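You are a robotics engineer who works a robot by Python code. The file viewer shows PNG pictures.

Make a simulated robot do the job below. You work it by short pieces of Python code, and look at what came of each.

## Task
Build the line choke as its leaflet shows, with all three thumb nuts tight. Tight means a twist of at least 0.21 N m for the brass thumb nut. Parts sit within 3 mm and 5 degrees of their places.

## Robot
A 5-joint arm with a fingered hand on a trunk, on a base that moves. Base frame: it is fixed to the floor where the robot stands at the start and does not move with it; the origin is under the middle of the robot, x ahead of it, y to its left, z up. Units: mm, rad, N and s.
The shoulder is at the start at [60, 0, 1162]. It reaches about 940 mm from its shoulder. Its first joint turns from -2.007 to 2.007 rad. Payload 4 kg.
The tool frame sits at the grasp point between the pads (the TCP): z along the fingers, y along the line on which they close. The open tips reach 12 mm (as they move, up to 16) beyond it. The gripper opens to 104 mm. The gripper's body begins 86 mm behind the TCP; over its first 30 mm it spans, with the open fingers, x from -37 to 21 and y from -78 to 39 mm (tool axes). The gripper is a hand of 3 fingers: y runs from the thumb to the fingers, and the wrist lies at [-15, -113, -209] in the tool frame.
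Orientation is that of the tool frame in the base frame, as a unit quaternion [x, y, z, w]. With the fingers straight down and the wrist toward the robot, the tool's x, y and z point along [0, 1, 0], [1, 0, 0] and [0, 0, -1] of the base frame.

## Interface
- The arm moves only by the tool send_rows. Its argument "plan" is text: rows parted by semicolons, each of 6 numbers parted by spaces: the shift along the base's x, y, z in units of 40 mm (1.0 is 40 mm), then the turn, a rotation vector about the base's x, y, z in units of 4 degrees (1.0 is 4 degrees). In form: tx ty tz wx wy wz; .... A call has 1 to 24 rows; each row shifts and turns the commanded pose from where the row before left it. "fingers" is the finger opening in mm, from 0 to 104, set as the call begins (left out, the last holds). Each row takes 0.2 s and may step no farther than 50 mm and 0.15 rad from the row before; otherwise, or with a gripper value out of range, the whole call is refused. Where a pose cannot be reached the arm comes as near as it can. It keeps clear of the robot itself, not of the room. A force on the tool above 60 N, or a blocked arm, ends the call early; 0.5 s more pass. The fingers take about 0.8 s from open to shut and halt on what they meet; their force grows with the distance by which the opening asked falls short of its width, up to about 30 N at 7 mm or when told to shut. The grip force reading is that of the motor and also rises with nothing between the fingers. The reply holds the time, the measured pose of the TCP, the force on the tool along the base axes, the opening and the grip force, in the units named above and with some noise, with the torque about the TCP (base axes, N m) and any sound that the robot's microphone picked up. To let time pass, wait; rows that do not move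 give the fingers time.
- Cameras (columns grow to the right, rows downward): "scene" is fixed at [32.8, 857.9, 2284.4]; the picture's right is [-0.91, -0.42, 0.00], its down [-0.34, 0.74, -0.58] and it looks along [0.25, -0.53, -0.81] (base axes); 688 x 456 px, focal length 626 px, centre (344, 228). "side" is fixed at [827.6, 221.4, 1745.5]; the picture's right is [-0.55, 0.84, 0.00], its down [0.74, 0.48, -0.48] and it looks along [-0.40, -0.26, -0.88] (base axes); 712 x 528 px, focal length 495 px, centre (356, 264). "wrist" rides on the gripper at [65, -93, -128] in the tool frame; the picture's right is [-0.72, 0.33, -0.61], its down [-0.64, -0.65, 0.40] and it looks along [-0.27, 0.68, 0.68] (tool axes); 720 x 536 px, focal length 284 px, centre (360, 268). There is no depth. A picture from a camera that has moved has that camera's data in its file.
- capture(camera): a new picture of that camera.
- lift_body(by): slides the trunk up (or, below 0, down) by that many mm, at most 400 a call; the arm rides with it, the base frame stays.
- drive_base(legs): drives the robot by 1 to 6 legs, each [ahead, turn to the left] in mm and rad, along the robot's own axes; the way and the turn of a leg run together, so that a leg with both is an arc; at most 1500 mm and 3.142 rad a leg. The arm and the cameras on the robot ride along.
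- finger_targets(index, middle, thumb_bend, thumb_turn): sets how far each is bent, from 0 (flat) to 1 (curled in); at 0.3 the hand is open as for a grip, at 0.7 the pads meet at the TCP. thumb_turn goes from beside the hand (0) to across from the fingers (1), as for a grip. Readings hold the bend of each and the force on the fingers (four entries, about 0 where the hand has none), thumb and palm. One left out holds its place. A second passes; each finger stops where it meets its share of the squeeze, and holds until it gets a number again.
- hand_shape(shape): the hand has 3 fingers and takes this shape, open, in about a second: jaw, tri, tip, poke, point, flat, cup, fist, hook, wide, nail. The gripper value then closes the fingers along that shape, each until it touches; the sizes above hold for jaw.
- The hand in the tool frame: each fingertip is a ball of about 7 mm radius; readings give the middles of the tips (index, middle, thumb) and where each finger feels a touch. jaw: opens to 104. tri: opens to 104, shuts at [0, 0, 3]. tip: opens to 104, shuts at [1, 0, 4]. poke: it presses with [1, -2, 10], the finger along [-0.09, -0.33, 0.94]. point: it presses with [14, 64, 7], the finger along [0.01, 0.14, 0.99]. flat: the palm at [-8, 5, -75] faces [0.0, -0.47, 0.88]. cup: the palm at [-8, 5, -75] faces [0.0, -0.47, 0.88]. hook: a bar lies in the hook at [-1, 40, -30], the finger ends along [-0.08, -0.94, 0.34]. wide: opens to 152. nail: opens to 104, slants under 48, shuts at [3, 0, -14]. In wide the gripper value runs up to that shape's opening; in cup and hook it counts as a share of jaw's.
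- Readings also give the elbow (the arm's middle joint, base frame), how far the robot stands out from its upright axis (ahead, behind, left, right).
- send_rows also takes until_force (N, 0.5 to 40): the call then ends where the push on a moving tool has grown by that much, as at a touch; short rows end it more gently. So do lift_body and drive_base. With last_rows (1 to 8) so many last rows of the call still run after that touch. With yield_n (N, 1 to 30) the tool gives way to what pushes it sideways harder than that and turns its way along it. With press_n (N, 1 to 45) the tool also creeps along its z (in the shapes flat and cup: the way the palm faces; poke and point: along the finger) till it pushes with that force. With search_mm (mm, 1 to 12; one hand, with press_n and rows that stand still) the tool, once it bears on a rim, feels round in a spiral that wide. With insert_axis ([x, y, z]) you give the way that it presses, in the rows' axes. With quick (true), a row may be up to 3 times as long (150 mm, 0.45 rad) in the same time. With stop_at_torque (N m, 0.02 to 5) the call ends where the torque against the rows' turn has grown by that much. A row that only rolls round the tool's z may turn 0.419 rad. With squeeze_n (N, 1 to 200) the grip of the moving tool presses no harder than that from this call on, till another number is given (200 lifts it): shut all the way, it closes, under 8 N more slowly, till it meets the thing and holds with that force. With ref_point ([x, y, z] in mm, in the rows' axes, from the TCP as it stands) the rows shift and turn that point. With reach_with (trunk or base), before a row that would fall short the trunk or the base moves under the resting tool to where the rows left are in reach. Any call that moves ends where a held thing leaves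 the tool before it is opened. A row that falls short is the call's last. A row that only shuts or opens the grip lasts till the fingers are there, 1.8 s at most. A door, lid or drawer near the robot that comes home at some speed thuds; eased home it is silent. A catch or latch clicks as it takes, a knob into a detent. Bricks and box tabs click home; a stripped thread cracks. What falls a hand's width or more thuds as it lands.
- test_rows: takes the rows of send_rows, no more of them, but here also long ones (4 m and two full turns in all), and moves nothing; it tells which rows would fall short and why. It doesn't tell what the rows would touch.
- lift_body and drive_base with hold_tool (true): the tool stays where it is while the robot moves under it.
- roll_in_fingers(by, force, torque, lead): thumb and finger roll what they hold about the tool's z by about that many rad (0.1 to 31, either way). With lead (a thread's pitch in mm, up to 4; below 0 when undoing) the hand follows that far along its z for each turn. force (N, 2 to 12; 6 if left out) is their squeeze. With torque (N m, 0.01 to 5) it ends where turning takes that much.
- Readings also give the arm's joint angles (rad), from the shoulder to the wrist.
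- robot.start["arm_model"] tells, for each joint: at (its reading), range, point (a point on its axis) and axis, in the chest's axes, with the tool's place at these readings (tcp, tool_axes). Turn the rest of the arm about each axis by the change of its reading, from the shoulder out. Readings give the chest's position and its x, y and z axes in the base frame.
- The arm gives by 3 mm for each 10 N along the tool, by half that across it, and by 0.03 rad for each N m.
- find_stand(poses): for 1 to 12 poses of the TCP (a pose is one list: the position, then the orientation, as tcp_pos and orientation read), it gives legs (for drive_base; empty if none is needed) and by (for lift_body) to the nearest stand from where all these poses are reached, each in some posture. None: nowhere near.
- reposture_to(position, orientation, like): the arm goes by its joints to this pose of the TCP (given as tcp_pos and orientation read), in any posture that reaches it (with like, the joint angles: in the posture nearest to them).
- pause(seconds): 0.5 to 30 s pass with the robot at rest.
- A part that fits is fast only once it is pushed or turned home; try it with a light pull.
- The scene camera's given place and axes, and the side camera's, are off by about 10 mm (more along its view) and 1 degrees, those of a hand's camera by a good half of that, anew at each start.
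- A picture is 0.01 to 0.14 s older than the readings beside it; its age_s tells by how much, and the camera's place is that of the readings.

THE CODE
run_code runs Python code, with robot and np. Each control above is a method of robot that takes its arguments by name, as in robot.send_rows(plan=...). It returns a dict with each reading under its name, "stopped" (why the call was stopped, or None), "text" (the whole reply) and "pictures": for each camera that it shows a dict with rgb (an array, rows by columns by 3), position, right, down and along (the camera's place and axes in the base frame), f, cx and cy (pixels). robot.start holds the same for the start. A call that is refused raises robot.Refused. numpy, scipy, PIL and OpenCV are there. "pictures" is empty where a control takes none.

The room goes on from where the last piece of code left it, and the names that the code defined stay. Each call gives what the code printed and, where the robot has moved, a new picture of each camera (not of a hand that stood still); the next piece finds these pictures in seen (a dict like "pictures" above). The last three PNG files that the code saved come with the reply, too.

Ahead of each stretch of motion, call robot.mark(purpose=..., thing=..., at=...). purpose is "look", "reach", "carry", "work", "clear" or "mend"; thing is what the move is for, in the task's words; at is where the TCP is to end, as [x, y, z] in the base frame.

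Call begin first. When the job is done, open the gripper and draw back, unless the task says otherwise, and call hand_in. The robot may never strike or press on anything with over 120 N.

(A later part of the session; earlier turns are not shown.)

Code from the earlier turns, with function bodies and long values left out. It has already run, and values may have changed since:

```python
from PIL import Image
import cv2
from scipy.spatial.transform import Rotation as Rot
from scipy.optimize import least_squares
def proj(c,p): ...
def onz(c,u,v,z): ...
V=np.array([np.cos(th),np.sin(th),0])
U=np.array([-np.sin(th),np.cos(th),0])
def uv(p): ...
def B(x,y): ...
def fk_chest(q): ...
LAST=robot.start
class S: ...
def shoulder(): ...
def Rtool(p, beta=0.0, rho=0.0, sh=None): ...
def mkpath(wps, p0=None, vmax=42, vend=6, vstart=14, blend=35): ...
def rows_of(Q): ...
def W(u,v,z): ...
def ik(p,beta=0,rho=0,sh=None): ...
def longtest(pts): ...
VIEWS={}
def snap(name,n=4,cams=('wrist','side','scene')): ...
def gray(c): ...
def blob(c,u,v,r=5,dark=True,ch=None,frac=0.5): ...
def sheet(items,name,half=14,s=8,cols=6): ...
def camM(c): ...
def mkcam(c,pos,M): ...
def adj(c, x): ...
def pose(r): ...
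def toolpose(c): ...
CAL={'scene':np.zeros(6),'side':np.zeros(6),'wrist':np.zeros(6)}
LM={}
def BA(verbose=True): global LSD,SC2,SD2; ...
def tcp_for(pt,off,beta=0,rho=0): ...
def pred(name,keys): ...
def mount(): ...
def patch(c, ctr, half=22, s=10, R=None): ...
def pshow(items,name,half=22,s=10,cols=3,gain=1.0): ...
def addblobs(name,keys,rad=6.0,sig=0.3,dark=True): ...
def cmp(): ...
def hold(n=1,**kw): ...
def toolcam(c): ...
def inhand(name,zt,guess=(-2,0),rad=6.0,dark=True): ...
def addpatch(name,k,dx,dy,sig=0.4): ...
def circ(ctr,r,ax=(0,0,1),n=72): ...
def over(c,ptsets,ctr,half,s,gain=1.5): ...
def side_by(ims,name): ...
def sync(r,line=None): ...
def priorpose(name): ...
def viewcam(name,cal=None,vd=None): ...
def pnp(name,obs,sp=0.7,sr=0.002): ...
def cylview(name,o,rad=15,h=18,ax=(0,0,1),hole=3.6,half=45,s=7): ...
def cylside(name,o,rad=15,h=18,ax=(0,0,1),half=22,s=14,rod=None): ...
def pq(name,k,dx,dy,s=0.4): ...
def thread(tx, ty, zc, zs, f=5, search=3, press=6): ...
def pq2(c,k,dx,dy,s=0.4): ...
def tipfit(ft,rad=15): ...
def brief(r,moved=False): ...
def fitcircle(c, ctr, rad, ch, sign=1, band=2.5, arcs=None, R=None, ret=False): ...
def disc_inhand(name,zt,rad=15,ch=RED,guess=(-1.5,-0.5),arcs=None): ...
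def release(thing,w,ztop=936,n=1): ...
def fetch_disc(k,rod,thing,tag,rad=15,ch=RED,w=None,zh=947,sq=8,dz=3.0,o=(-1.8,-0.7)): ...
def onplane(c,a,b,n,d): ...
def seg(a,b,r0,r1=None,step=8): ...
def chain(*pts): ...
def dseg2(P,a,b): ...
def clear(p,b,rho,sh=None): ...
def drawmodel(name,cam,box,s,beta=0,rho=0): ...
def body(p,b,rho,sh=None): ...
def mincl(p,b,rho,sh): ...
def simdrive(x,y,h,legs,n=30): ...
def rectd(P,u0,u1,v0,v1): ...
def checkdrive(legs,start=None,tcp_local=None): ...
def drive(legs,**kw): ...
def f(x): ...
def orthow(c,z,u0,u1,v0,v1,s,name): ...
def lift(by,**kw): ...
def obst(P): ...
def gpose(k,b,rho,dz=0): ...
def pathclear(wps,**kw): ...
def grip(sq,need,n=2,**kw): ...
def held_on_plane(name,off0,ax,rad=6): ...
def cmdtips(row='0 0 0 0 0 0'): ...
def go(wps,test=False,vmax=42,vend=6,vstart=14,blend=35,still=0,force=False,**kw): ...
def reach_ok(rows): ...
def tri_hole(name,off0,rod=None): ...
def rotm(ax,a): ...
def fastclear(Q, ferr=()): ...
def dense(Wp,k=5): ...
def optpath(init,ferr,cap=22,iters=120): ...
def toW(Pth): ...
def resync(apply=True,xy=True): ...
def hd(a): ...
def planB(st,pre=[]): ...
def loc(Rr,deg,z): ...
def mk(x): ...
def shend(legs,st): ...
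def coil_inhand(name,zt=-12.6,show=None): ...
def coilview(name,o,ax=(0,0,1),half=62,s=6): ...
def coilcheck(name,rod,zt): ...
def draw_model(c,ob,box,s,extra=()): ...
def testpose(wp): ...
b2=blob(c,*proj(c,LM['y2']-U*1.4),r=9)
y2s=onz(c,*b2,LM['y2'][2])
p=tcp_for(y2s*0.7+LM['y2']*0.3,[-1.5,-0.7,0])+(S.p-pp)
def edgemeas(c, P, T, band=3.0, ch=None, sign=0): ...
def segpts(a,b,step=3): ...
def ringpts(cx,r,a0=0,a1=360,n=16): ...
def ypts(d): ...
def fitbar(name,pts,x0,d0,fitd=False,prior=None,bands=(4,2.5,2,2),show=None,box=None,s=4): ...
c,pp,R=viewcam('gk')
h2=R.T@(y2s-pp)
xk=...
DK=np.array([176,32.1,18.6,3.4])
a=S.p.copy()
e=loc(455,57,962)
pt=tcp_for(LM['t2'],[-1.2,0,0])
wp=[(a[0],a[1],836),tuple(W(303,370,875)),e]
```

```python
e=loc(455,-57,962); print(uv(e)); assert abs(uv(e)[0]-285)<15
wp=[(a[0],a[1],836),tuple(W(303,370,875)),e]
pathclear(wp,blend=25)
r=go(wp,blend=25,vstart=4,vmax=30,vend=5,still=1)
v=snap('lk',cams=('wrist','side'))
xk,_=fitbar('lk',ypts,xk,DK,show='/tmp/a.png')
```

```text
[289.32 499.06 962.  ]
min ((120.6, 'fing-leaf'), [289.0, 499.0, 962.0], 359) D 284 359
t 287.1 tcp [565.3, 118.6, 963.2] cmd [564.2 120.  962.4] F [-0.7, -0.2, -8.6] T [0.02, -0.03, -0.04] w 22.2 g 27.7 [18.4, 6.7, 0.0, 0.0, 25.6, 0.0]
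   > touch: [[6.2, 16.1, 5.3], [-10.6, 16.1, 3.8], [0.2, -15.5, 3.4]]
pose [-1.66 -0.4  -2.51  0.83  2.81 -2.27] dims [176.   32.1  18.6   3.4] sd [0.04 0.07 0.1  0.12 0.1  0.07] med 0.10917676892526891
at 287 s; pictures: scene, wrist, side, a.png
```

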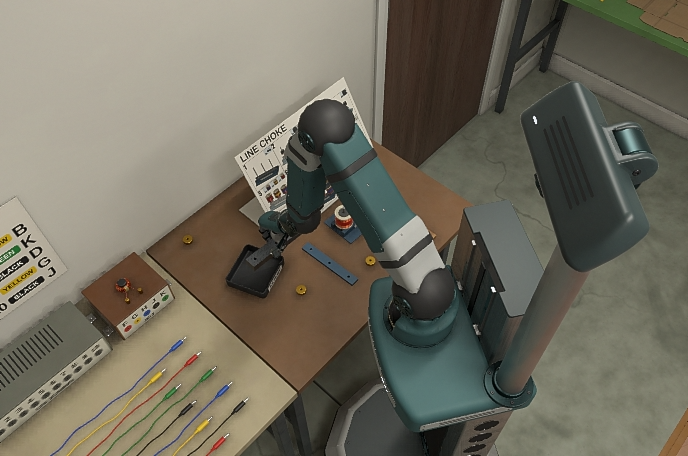

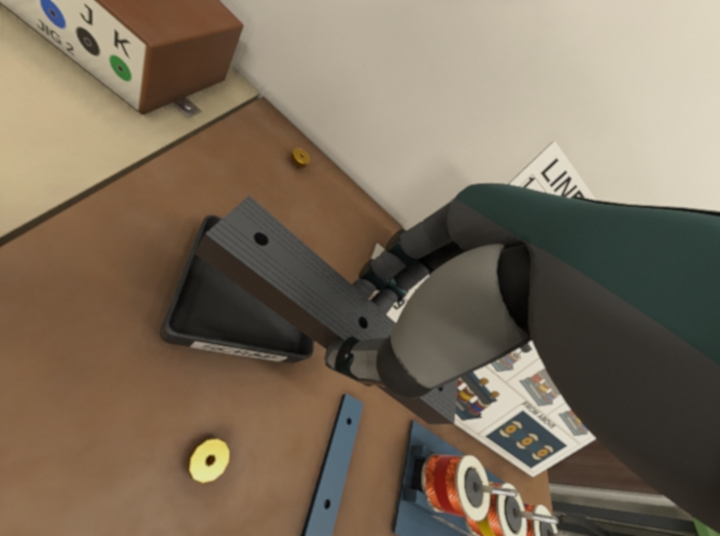

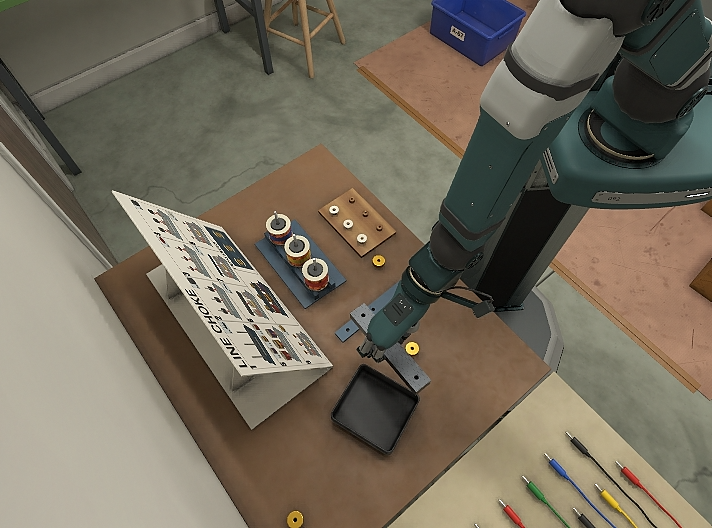

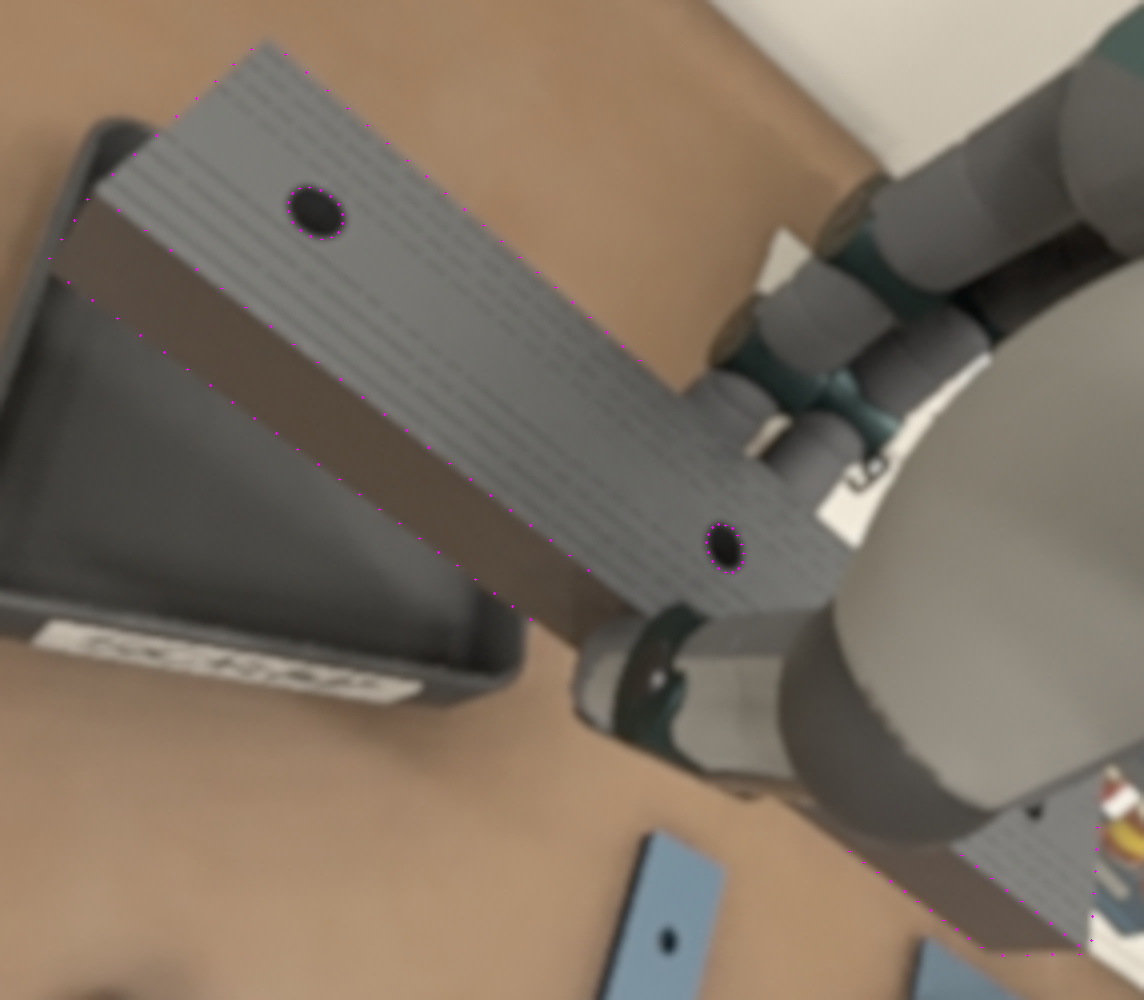

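```python
def barholes(p,R,x,H):
    Rb=Rot.from_rotvec(np.radians(x[3:6])).as_matrix()
    return np.array([p+R@(x[:3]+Rb@np.array([k,0,H])) for k in (-70,0,70)]),R@Rb
RODS=np.array([LM['t1'],LM['t2'],LM['t3']])
def barplace(x,H,sh=None,beta=0.,rho=0.,z=940):
    p=np.r_[RODS.mean(0)[:2],z]
    for i in range(4):
        R=Rtool(p,beta,rho,sh); Hs,Rw=barholes(p,R,x,H); p[:2]+=(RODS-Hs).mean(0)[:2]
    e=(Hs-RODS); yaw=np.degrees(((e[2]-e[0])@V)/140); tilt=np.degrees((Hs[2,2]-Hs[0,2])/140); roll=np.degrees(Rw[2,1])
    return p,yaw,tilt,roll
st=LAST['robot x, y, heading']; print(st,S.chest,S.head)
hv=np.array([np.cos(S.head),np.sin(S.head),0])
for s_ in (280,300,320,340,360):
    sh=shoulder()-s_*hv
    print(s_,uv(sh),[np.round(barplace(xk,18,sh,0,np.radians(rh))[1:],2) for rh in (0,-3)])
print(np.round(barplace(xk,18,sh,np.radians(1),0)[1:],2))
```

```text
[88.1, 235.4, 0.649] [  88.4  238.  1282.3] 0.648860950269174
280 [  72.87 -115.23 1282.3 ] [array([ 6.42,  2.83, -0.78]), array([ 3.83,  1.02, -0.89])]
300 [  56.43 -126.62 1282.3 ] [array([ 4.74,  2.83, -0.78]), array([ 2.14,  1.02, -0.89])]
320 [  39.99 -138.01 1282.3 ] [array([ 3.1 ,  2.83, -0.78]), array([ 0.5 ,  1.02, -0.89])]
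340 [  23.55 -149.41 1282.3 ] [array([ 1.5 ,  2.83, -0.78]), array([-1.1 ,  1.02, -0.89])]
360 [   7.11 -160.8  1282.3 ] [array([-0.04,  2.83, -0.78]), array([-2.64,  1.02, -0.89])]
[ 0.01  2.86 -1.78]
at 287 s; pictures: none, as the robot has not moved
```

```python
print('bin',[uv(onz(SD2,*q,0)).round() for q in [(432,35),(480,65),(517,38)]])
print('crate',[uv(onz(SD2,*q,0)).round() for q in [(690,283),(711,302),(711,240)]])
print('stool',[uv(onz(SD2,*q,0)).round() for q in [(310,77),(343,42),(268,73)]])
print('scene obj',[uv(onz(SC2,*q,0)).round() for q in [(662,455),(687,398)]])
P=checkdrive([(-326,0)],tcp_local=(60+455*np.cos(np.radians(57)),-455*np.sin(np.radians(57))))
side_by([Image.fromarray(np.clip(SD2['rgb'],0,255).astype(np.uint8)),Image.fromarray(np.clip(SC2['rgb'],0,255).astype(np.uint8))],'/tmp/a.png')
```

```text
bin [array([-1137., -1111.,     0.]), array([ -803., -1142.,     0.]), array([ -828., -1454.,     0.])]
crate [array([ 617., -871.,    0.]), array([ 716., -862.,   -0.]), array([  557., -1117.,     0.])]
stool [array([-1287.,  -396.,    -0.]), array([-1395.,  -697.,     0.]), array([-1447.,  -245.,     0.])]
scene obj [array([-391., -628.,    0.]), array([-648., -600.,    0.])]
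end [ -16.85 -175.05    0.  ] head 37.18496090399043 legR 188.6275863164214 legL 40.91357206644136 wall 548.581311189578
 column-table 156.7217727866788
 tcp-leaflet 98.55164499274011 tcp-wall 345.61541542083063 tcp-rods 114.34719574315204 end [ 18.85 313.92   0.  ]
at 287 s; pictures: a.png
```

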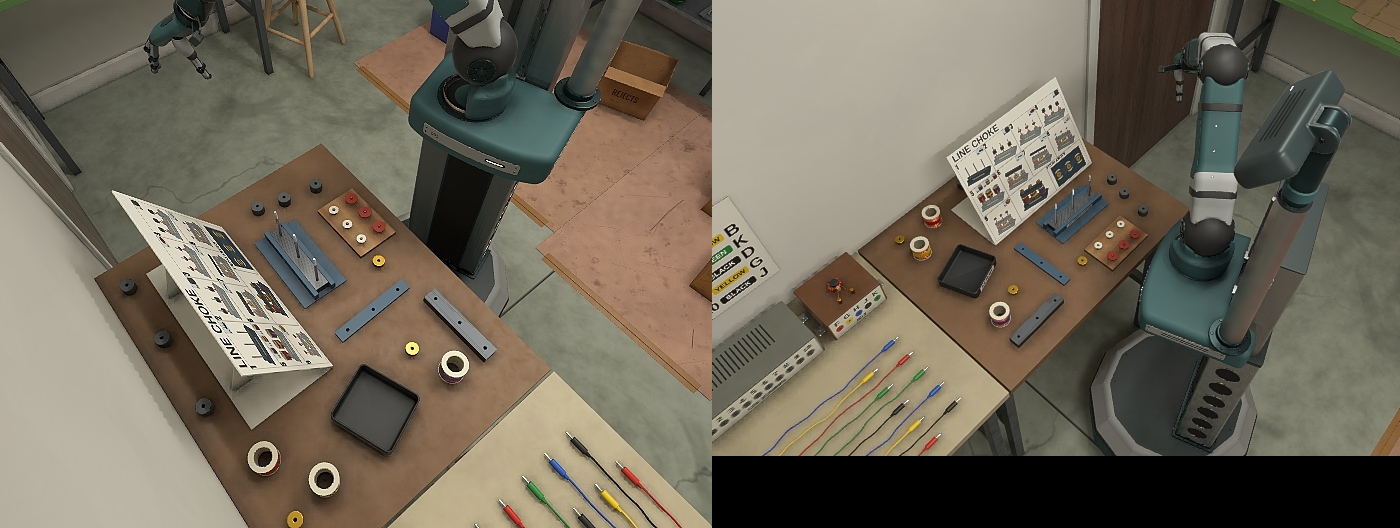

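```python
r=drive([(-326,0)])
v=snap('dk',cams=('wrist','side'))
xk,_=fitbar('dk',ypts,xk,DK,bands=(2.5,2,2))
d=resync(apply=False); print(uv(shoulder()))
for rh in (0,-1,-2,-3,-4,-5): print(rh,np.round(barplace(xk,18,None,0,np.radians(rh))[1:],2))
```

```text
base [-168.5, 40.0, 0.643] [ -14.33 -172.59] chest [-168.1   44.3 1281.3] 36.88594110542678
t 289.3 tcp [306.8, -77.5, 962.6] cmd [307.1 -76.2 961.4] F [-0.6, 0.5, -8.6] T [0.0, 0.02, -0.02] w 22.2 g 27.6 [19.3, 7.3, 0.0, 0.0, 26.9, 0.1]
   > touch: [[4.8, 16.4, 5.2], [-11.7, 15.8, 4.1], [0.2, -15.8, 2.5]]
pose [-1.75 -0.05 -2.48  0.72  2.88 -2.07] dims [176.   32.1  18.6   3.4] sd [0.04 0.07 0.1  0.13 0.09 0.06] med 0.1274483435782142
cmd offset [-0.21 -1.56  0.91]
[  39.02 -139.12 1281.3 ]
0 [ 3.2   2.89 -0.67]
-1 [ 2.33  2.29 -0.69]
-2 [ 1.47  1.69 -0.73]
-3 [ 0.6   1.08 -0.77]
-4 [-0.27  0.49 -0.82]
-5 [-1.14 -0.11 -0.88]
at 289 s; pictures: scene, wrist, side
```

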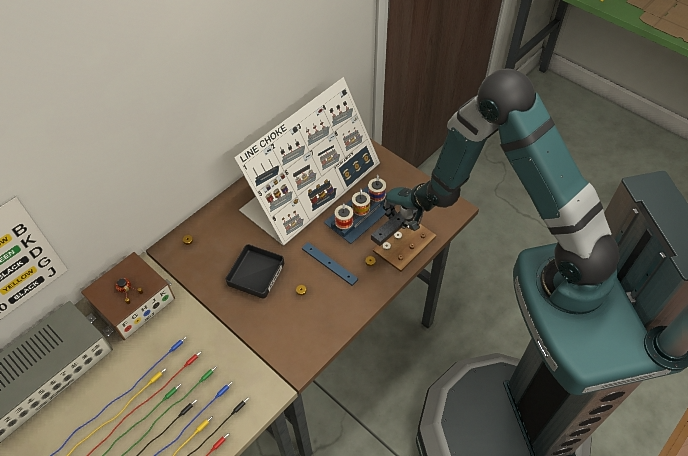

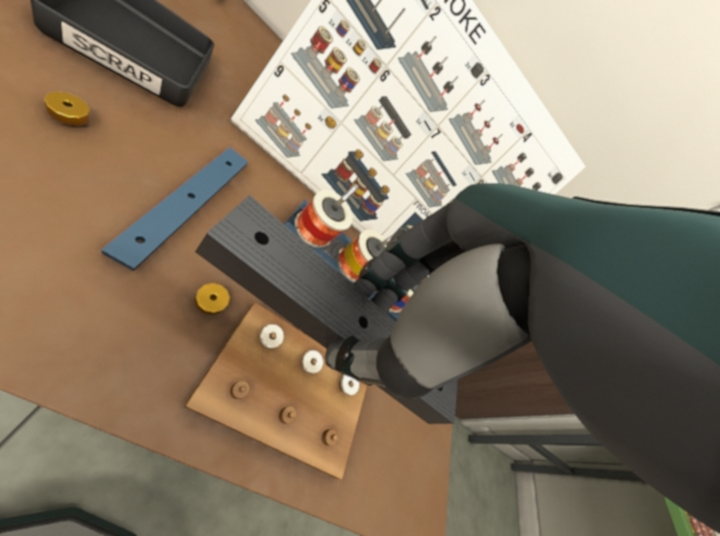

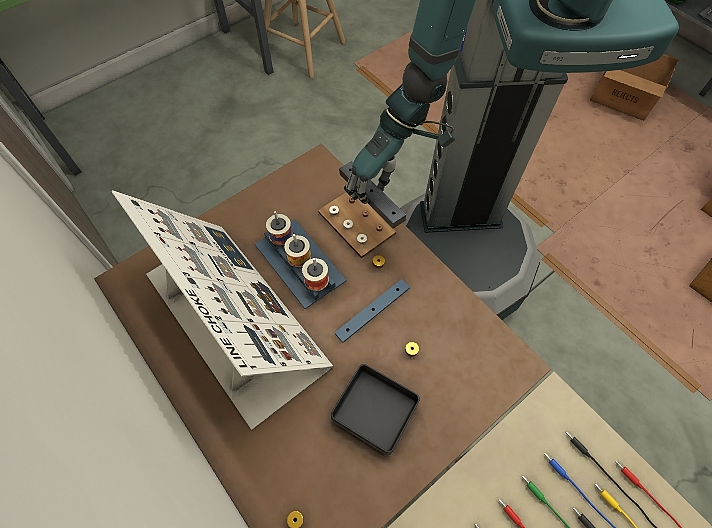

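```python
S.p=S.p+d*0.7; S.nz=9
be,rh=np.radians(-0.6),np.radians(-3.7)
p,yw,tl,rl=barplace(xk,18,None,be,rh,z=968); print(uv(p),yw,tl,rl)
wp=[(p[0],p[1],968,be,rh)]
pathclear(wp)
r=go(wp,vmax=35,vstart=8,vend=3,still=2)
v=snap('ak',n=6)
xk,_=fitbar('ak',ypts,xk,DK,bands=(2.5,2,2))
c,pp,R=viewcam('ak')
pshow([(c,LM[k],[3 if k[0]=='t' else 3.75],k) for k in ('t3','t2','t1','b1','b2','b3')],'/tmp/a.png',half=14,s=12)
```

```text
[-18.29 483.46 968.  ] -0.01829818244049615 0.6126145878174879 -0.20676162334159767
min ((120.1, 'fing-leaf'), [-18.0, 483.0, 968.0], 521) D 363 521
t 291.4 tcp [454.7, -167.0, 968.4] cmd [ 453.9 -167.6  968. ] F [-0.3, 0.4, -9.2] T [0.03, -0.02, 0.03] w 22.1 g 28.2 [19.2, 7.2, 0.0, 0.0, 27.0, 0.0]
   > mean force: [-0.12, 0.13, -8.03]
   > touch: [[6.3, 16.0, 5.3], [-11.0, 16.4, 3.7], [0.2, -16.0, 3.2]]
pose [-1.84  0.01 -2.23  1.06  3.29 -1.98] dims [176.   32.1  18.6   3.4] sd [0.04 0.08 0.12 0.13 0.09 0.06] med 0.14723728221191126
at 291 s; pictures: scene, wrist, side, a.png
```

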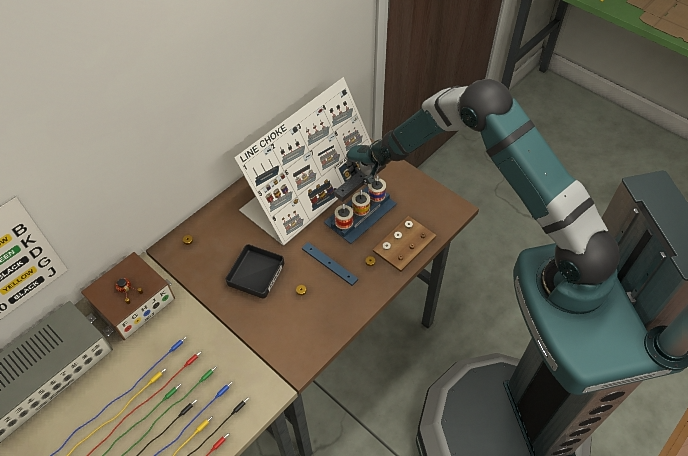

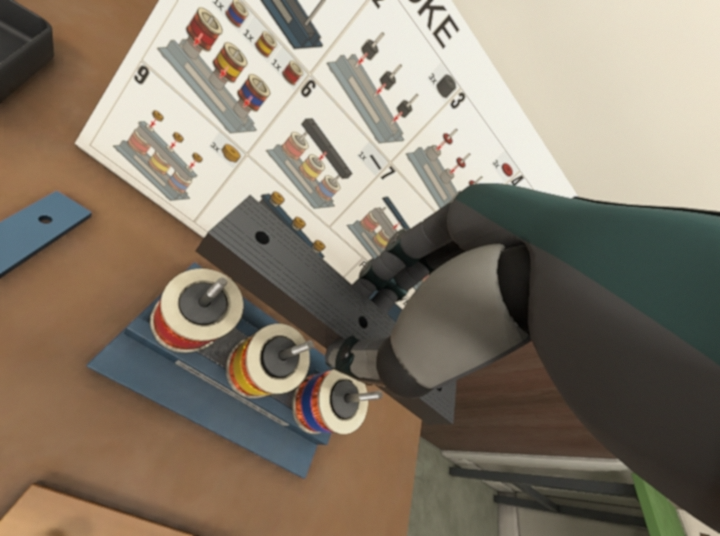

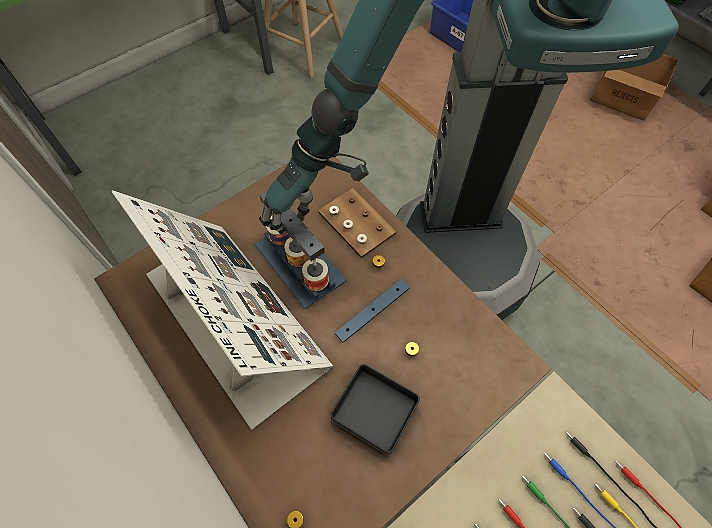

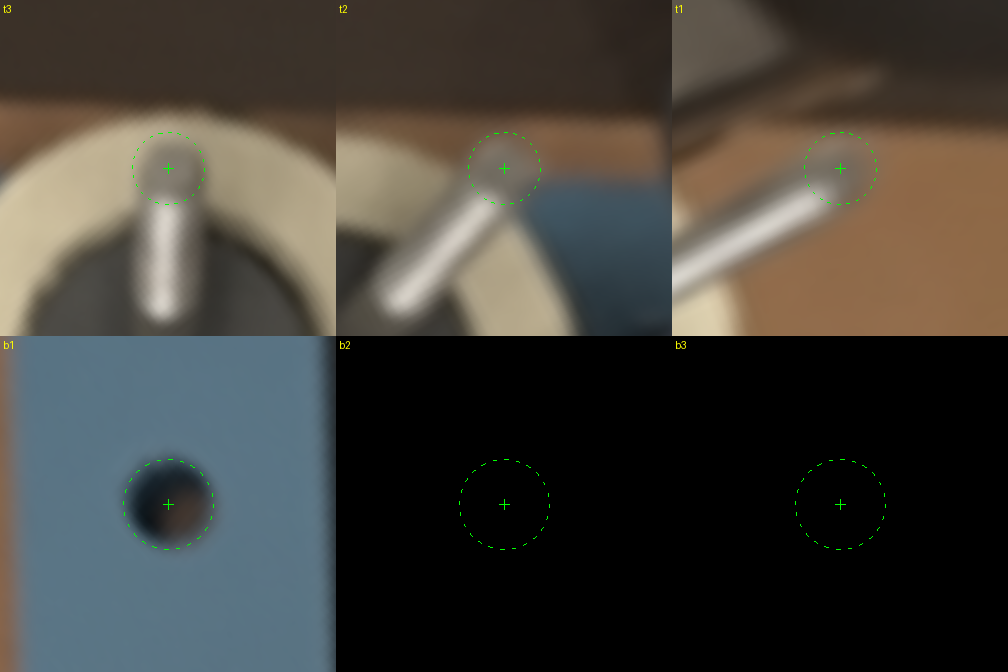

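```python
pnp('ak',[pq('ak','t3',0.15,0.0),pq('ak','t2',0.1,0.1),pq('ak','t1',-0.1,0.1),pq('ak','b1',0.0,0.15)])
c,pp,R=viewcam('ak'); cs=adj(VIEWS['ak']['side'],CAL['side'])
xk,_=fitbar('ak',ypts,xk,DK,bands=(1.5,1.5),show='/tmp/a.png')
Ht,Rw=barholes(pp,R,xk,0); Hb,_=barholes(pp,R,xk,18)
print('bottom holes - rods (u,v,z)',[ (uv(h)-uv(t)).round(2).tolist() for h,t in zip(Hb,RODS)])
pshow([(c,Ht[2],[3.5],'y3'),(c,Ht[1],[3.5],'y2'),(c,Ht[0],[3.5],'y1'),(cs,Ht[2],[3.5],'y3 side'),(cs,Ht[1],[3.5],'y2 side'),(cs,Ht[0],[3.5],'y1 side')],'/tmp/b.png',half=20,s=9,gain=1.8)
```

```text
pnp [-0.06  0.14  0.09] [-0.02  0.02 -0.01] res [-0.04 -0.36 -0.17 -0.    0.19  0.23  0.01  0.2 ]
pose [-1.84  0.03 -2.2   1.05  3.27 -1.96] dims [176.   32.1  18.6   3.4] sd [0.05 0.08 0.12 0.13 0.09 0.06] med 0.1508667565574707
bottom holes - rods (u,v,z) [[0.5, 0.48, 35.87], [0.37, 0.58, 37.12], [0.24, 0.67, 38.36]]
at 291 s; pictures: a.png, b.png
```

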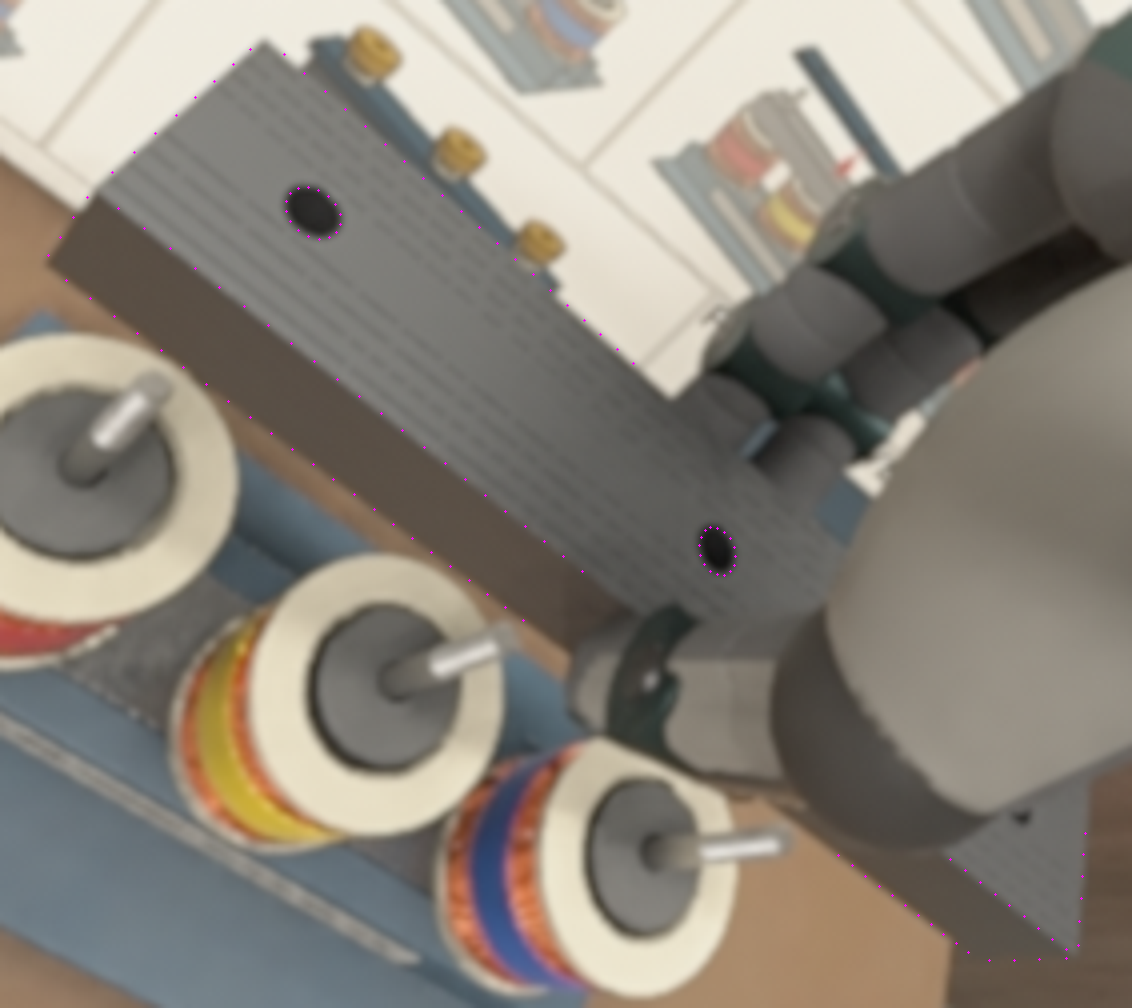

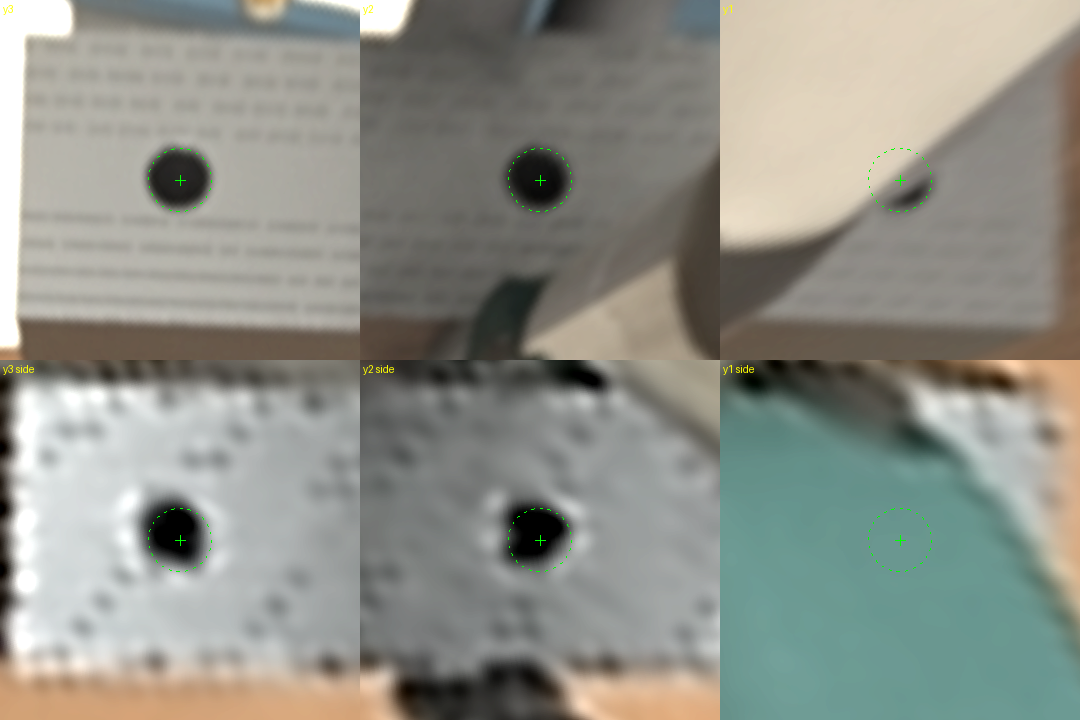

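```python
t=S.p-0.5*U-0.75*V
r=go([(t[0],t[1],945),(t[0],t[1],936)],blend=4,vmax=14,vstart=8,vend=4)
r=go([(t[0],t[1],922)],vmax=2,vstart=2,vend=2,until_force=4); print(r['stopped'])
v=snap('ek',cams=('wrist','side'))
xk2,_=fitbar('ek',ypts,xk,DK,bands=(3,2,1.5),show='/tmp/a.png')
```

```text
t 292.5 tcp [454.2, -168.2, 938.1] cmd [ 453.  -167.8  936. ] F [-0.4, 0.1, -8.8] T [0.02, -0.03, 0.02] w 22.1 g 28.0 [19.3, 7.3, 0.0, 0.0, 27.0, 0.1]
   > touch: [[6.0, 16.0, 5.8], [-11.6, 17.2, 4.1], [-0.4, -16.3, 3.4]]
t 294.4 tcp [452.7, -168.2, 923.0] cmd [ 453.  -167.8  922. ] F [-1.1, 0.5, -8.2] T [0.02, -0.04, 0.01] w 22.1 g 28.2 [19.4, 7.1, 0.0, 0.0, 27.0, 0.1]
   > touch: [[6.0, 16.6, 5.2], [-11.0, 16.6, 4.4], [-0.5, -15.4, 2.7]]
None
pose [-1.75 -0.03 -2.25  0.73  3.42 -1.99] dims [176.   32.1  18.6   3.4] sd [0.05 0.08 0.13 0.14 0.11 0.07] med 0.22716756077264955
at 294 s; pictures: scene, wrist, side, a.png
```

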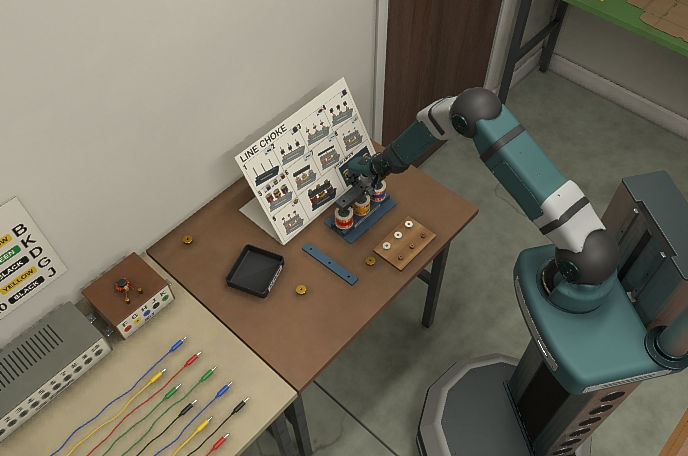

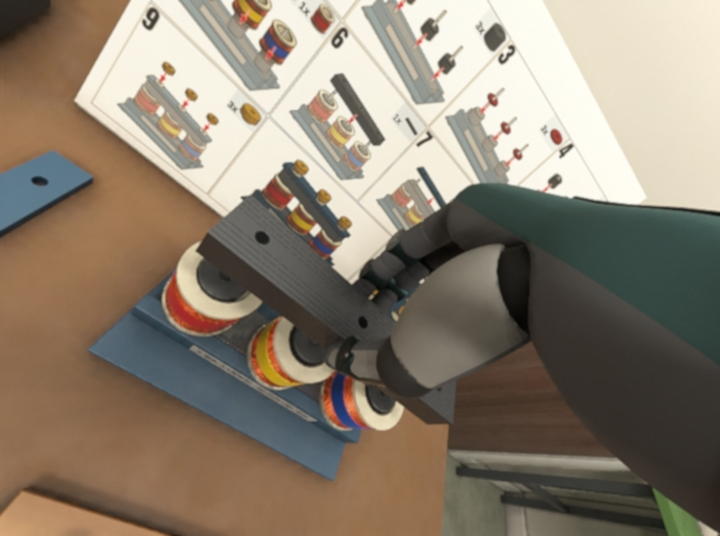

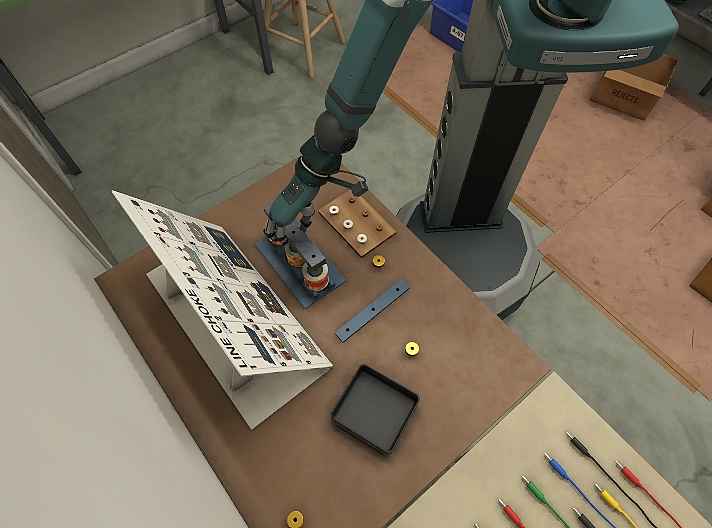

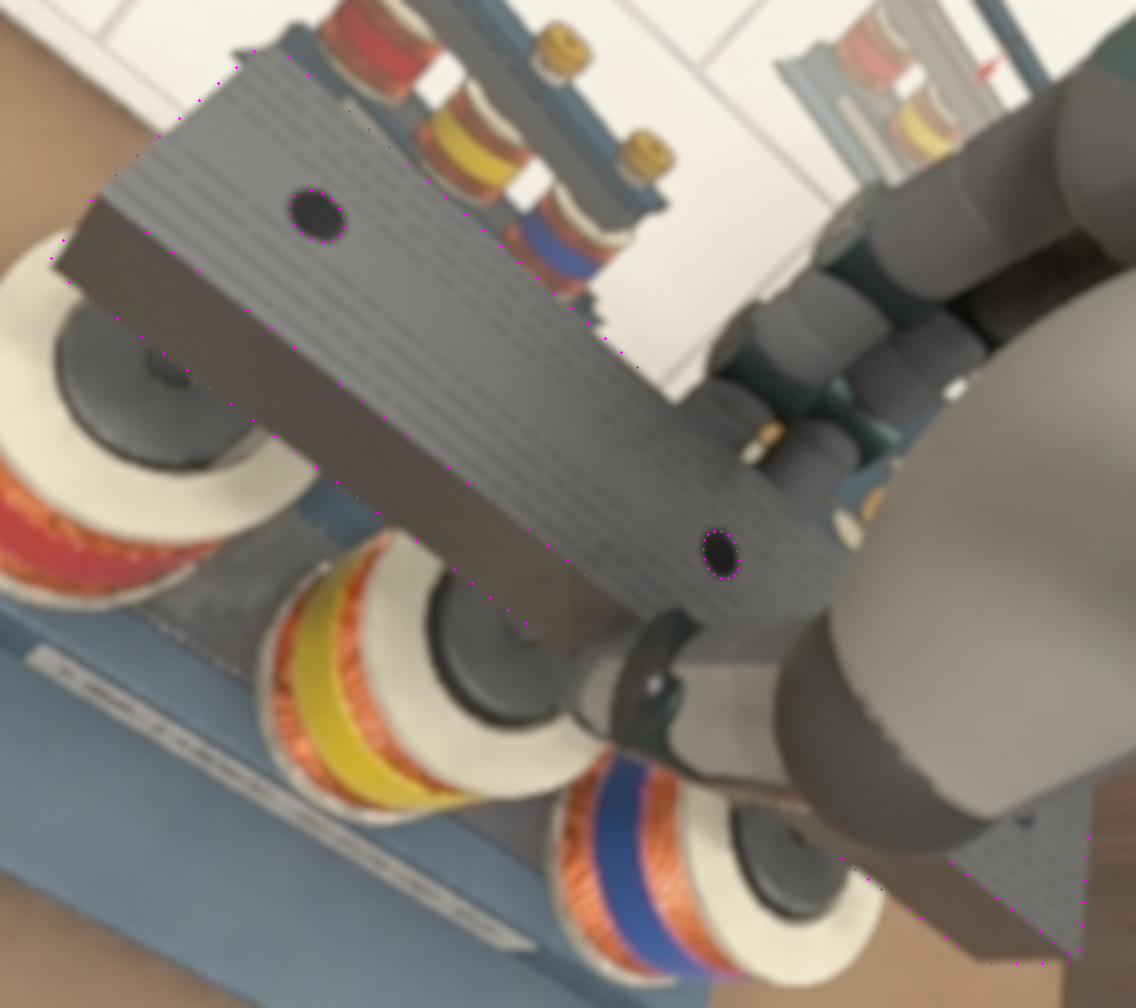

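```python
r=go([(S.p[0],S.p[1],880)],vmax=5,vstart=3,vend=2,until_force=10); print(r['stopped'])
v=snap('sk',cams=('wrist','side'))
xk3,_=fitbar('sk',ypts,xk2,DK,bands=(4,3,2,1.5),show='/tmp/a.png')
c,pp,R=viewcam('sk'); print([uv(h).round(1) for h in barholes(pp,R,xk3,0)[0]])
```

```text
t 296.7 tcp [454.7, -166.3, 904.2] cmd [ 453.  -167.8  904.2] F [-9.7, 2.8, 19.2] T [0.14, 0.25, 0.03] w 16.1 g 28.1 [0.1, 0.1, 0.1, 0.0, 2.6, 0.0]
   > touch: [-, -, [-1.7, -2.8, 0.7]]
   > stopped in row 9: the force on the tool changed by as much as was asked; the commanded pose now lies on the row's line, as far along as the tool got
stopped in row 9: the force on the tool changed by as much as was asked; the commanded pose now lies on the row's line, as far along as the tool got
pose [-0.39 -0.66  0.1   2.38  7.31 -2.84] dims [176.   32.1  18.6   3.4] sd [0.06 0.12 0.17 0.28 0.14 0.12] med 0.3200364571620078
[array([-87.6, 481.4, 897.7]), array([-17.9, 482.2, 904. ]), array([ 51.8, 483. , 910.2])]
at 297 s; pictures: scene, wrist, side, a.png
```

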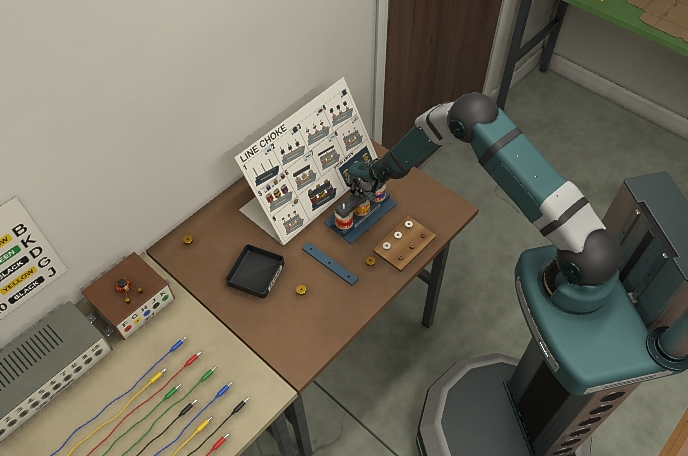

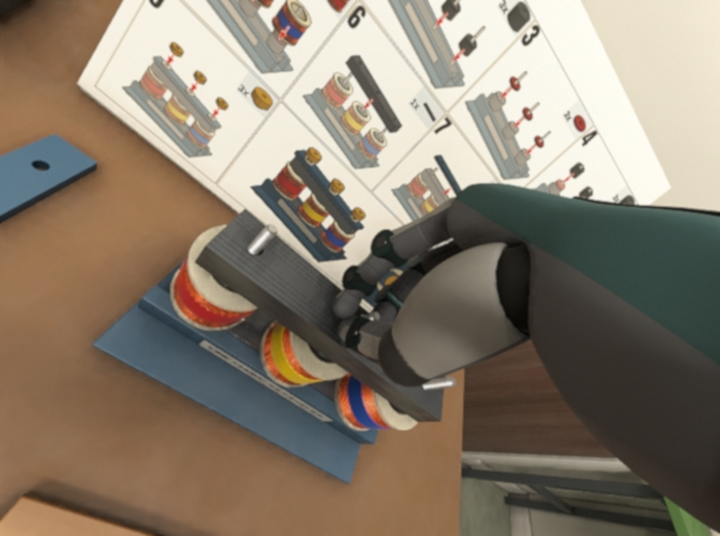

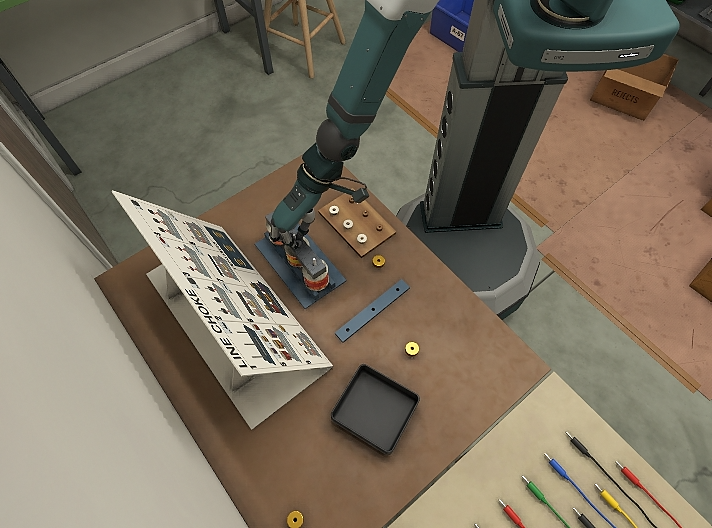

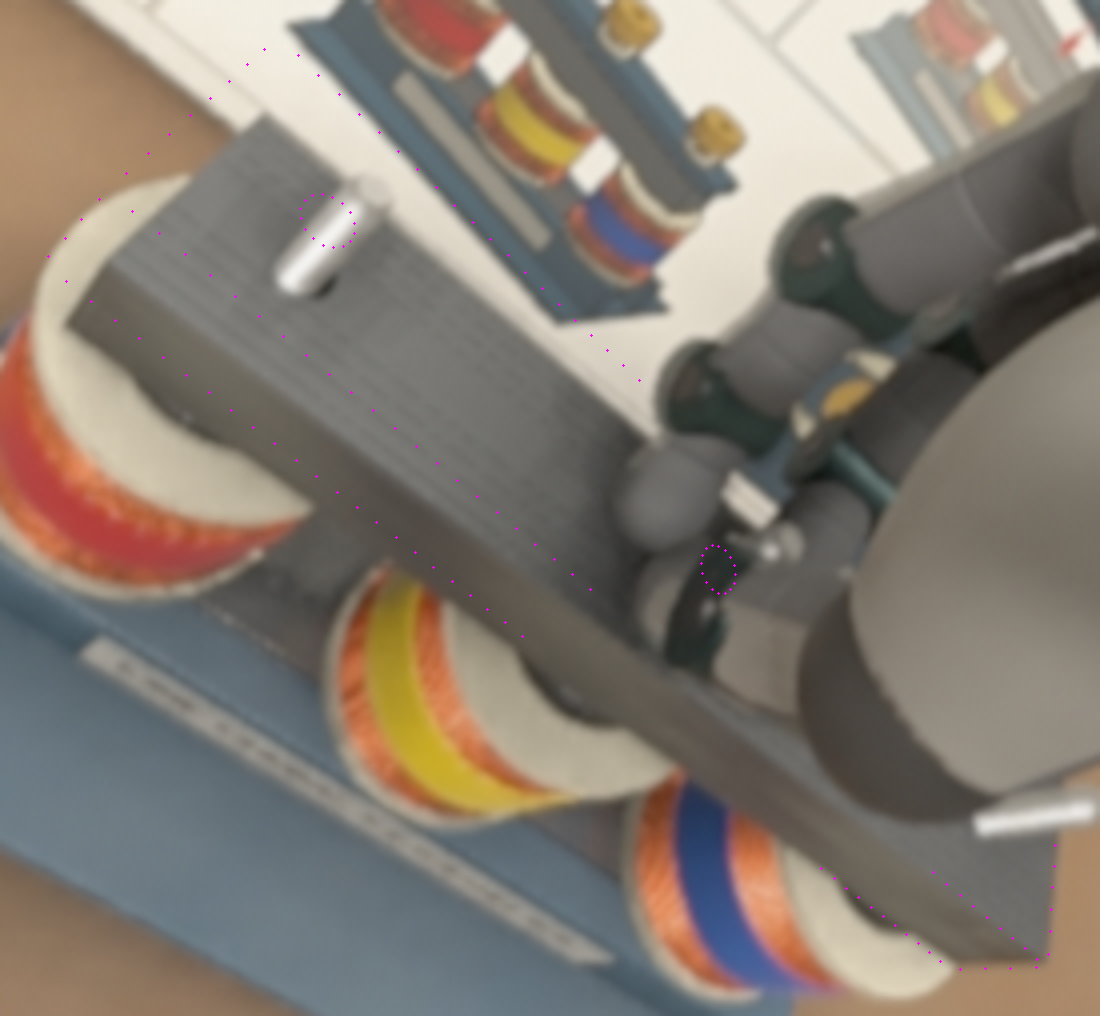

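```python
print(r['text'])
for zt in (888,891):
    Rw=np.array([W(np.cos(.0262),np.sin(.0262),0),W(-np.sin(.0262),np.cos(.0262),0),[0,0,-1]]).T
    x0=np.r_[R.T@(np.r_[LM['t2'][:2],zt]-pp),np.degrees(Rot.from_matrix(R.T@Rw).as_rotvec())]
    def ypts2(d):
        L,Wd,H,rh=d; l,w=L/2,Wd/2
        E=[segpts((l-3,w,0),(76,w,0)),segpts((60,w,0),(26,w,0)),segpts((l,-w+3,0),(l,w-3,0)),segpts((l-3,-w,0),(18,-w,0)),segpts((l-3,-w,H),(-l+3,-w,H)),segpts((l,-w,2),(l,-w,H-2)),
           segpts((-l,-w+2,0),(-l,0,0)),segpts((-l,-w,2),(-l,-w,H-2)),segpts((-l+3,-w,0),(-56,-w,0))]
        return np.vstack([e[0] for e in E]),np.vstack([e[1] for e in E])
    xs,_=fitbar('sk',ypts2,x0,DK,prior=[.6,.6,5,2,2,.5],bands=(4,3,2,1.5),show='/tmp/a.png')
    print([uv(h).round(1) for h in barholes(pp,R,xs,0)[0]])
```

```text
time_s: 296.7
tcp_pos: [454.7, -166.3, 904.2]
orientation: [0.826, 0.563, -0.011, 0.017]
ft_force: [-9.7, 2.8, 19.2]
ft_torque: [0.14, 0.25, 0.03]
width: 16.1
gripper_force: 28.1
shape: jaw
bend: [0.72, 0.71, 0.65, 1.0]
finger forces: [0.1, 0.1, 0.1, 0.0, 2.6, 0.0]
fingertips: [[5.3, 4.7, 0.2], [-9.8, 8.2, -1.0], [0.3, -8.8, -0.4]]
touch: [-, -, [-1.7, -2.8, 0.7]]
joint angles: [1.07, 1.079, 0.0, 1.592, 0.0, -0.188, -0.063]
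elbow: [168.1, -49.5, 1410.9]
joints allow a turn about the tool's z of: [0.0, 0.0]
trunk travel left (down, up): [-795.0, 195.0]
robot x, y, heading: [-168.4, 40.1, 0.643]
stands out: [413.0, 286.0, 326.0, 596.0]
chest position: [-170.7, 46.8, 1282.6]
chest axes: [[0.7994, 0.6007, 0.0009], [-0.6007, 0.7994, -0.0019], [-0.0019, 0.001, 1.0]]
stopped in row 9: the force on the tool changed by as much as was asked; the commanded pose now lies on the row's line, as far along as the tool got
pose [-1.06  2.58 20.03 -9.71 -0.38 -1.02] dims [176.   32.1  18.6   3.4] sd [0.16 0.21 0.4  0.4  0.36 0.15] med 0.3938853165079708
[array([-89.4, 482.6, 887.4]), array([-19.5, 485.6, 884.1]), array([ 50.3, 488.6, 880.9])]
pose [-3.06  2.24 10.22  1.73  2.59 -2.22] dims [176.   32.1  18.6   3.4] sd [0.07 0.11 0.19 0.16 0.16 0.1 ] med 0.2056601216713935
[array([-91.1, 483.5, 893.5]), array([-21.1, 485. , 894. ]), array([ 48.8, 486.5, 894.5])]
at 297 s; pictures: a.png
```

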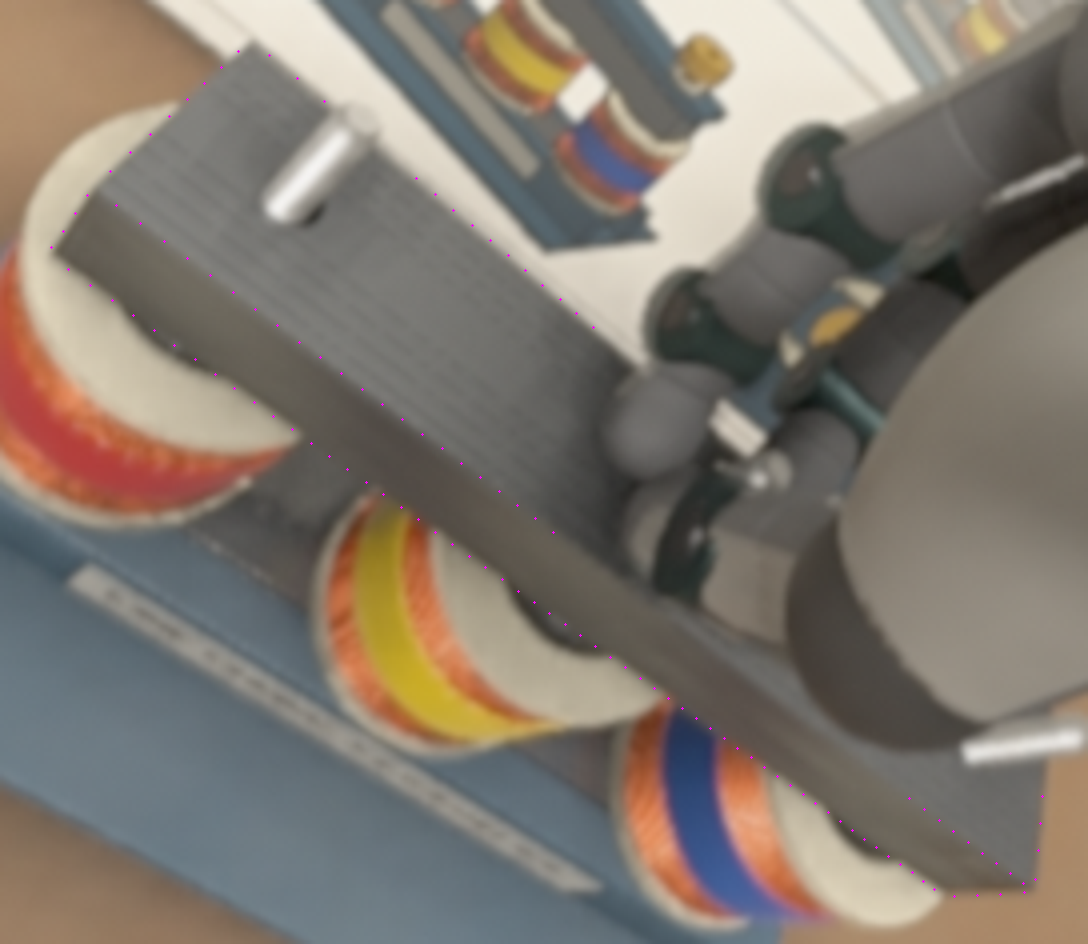

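```python
v=snap('sk2',n=6); c,pp,R=viewcam('sk2'); cs=adj(v['side'],CAL['side']); cc=adj(v['scene'],CAL['scene']); print(pp)
marks=[np.array([np.r_[t[:2],z] for t in RODS]) for z in (915.8,906,897,888)]
im1=over(c,marks,np.r_[LM['t3'][:2],897],45,8); im2=over(c,marks,np.r_[LM['t1'][:2],897],45,8)
side_by([im1,im2],'/tmp/a.png')
im3=over(cs,marks,np.r_[LM['t3'][:2],897],26,14); im4=over(cc,marks,np.r_[LM['t3'][:2],897],26,14)
side_by([im3,im4],'/tmp/b.png')
```

```text
[ 453.52 -166.54  904.04]
at 297 s; pictures: a.png, b.png
```

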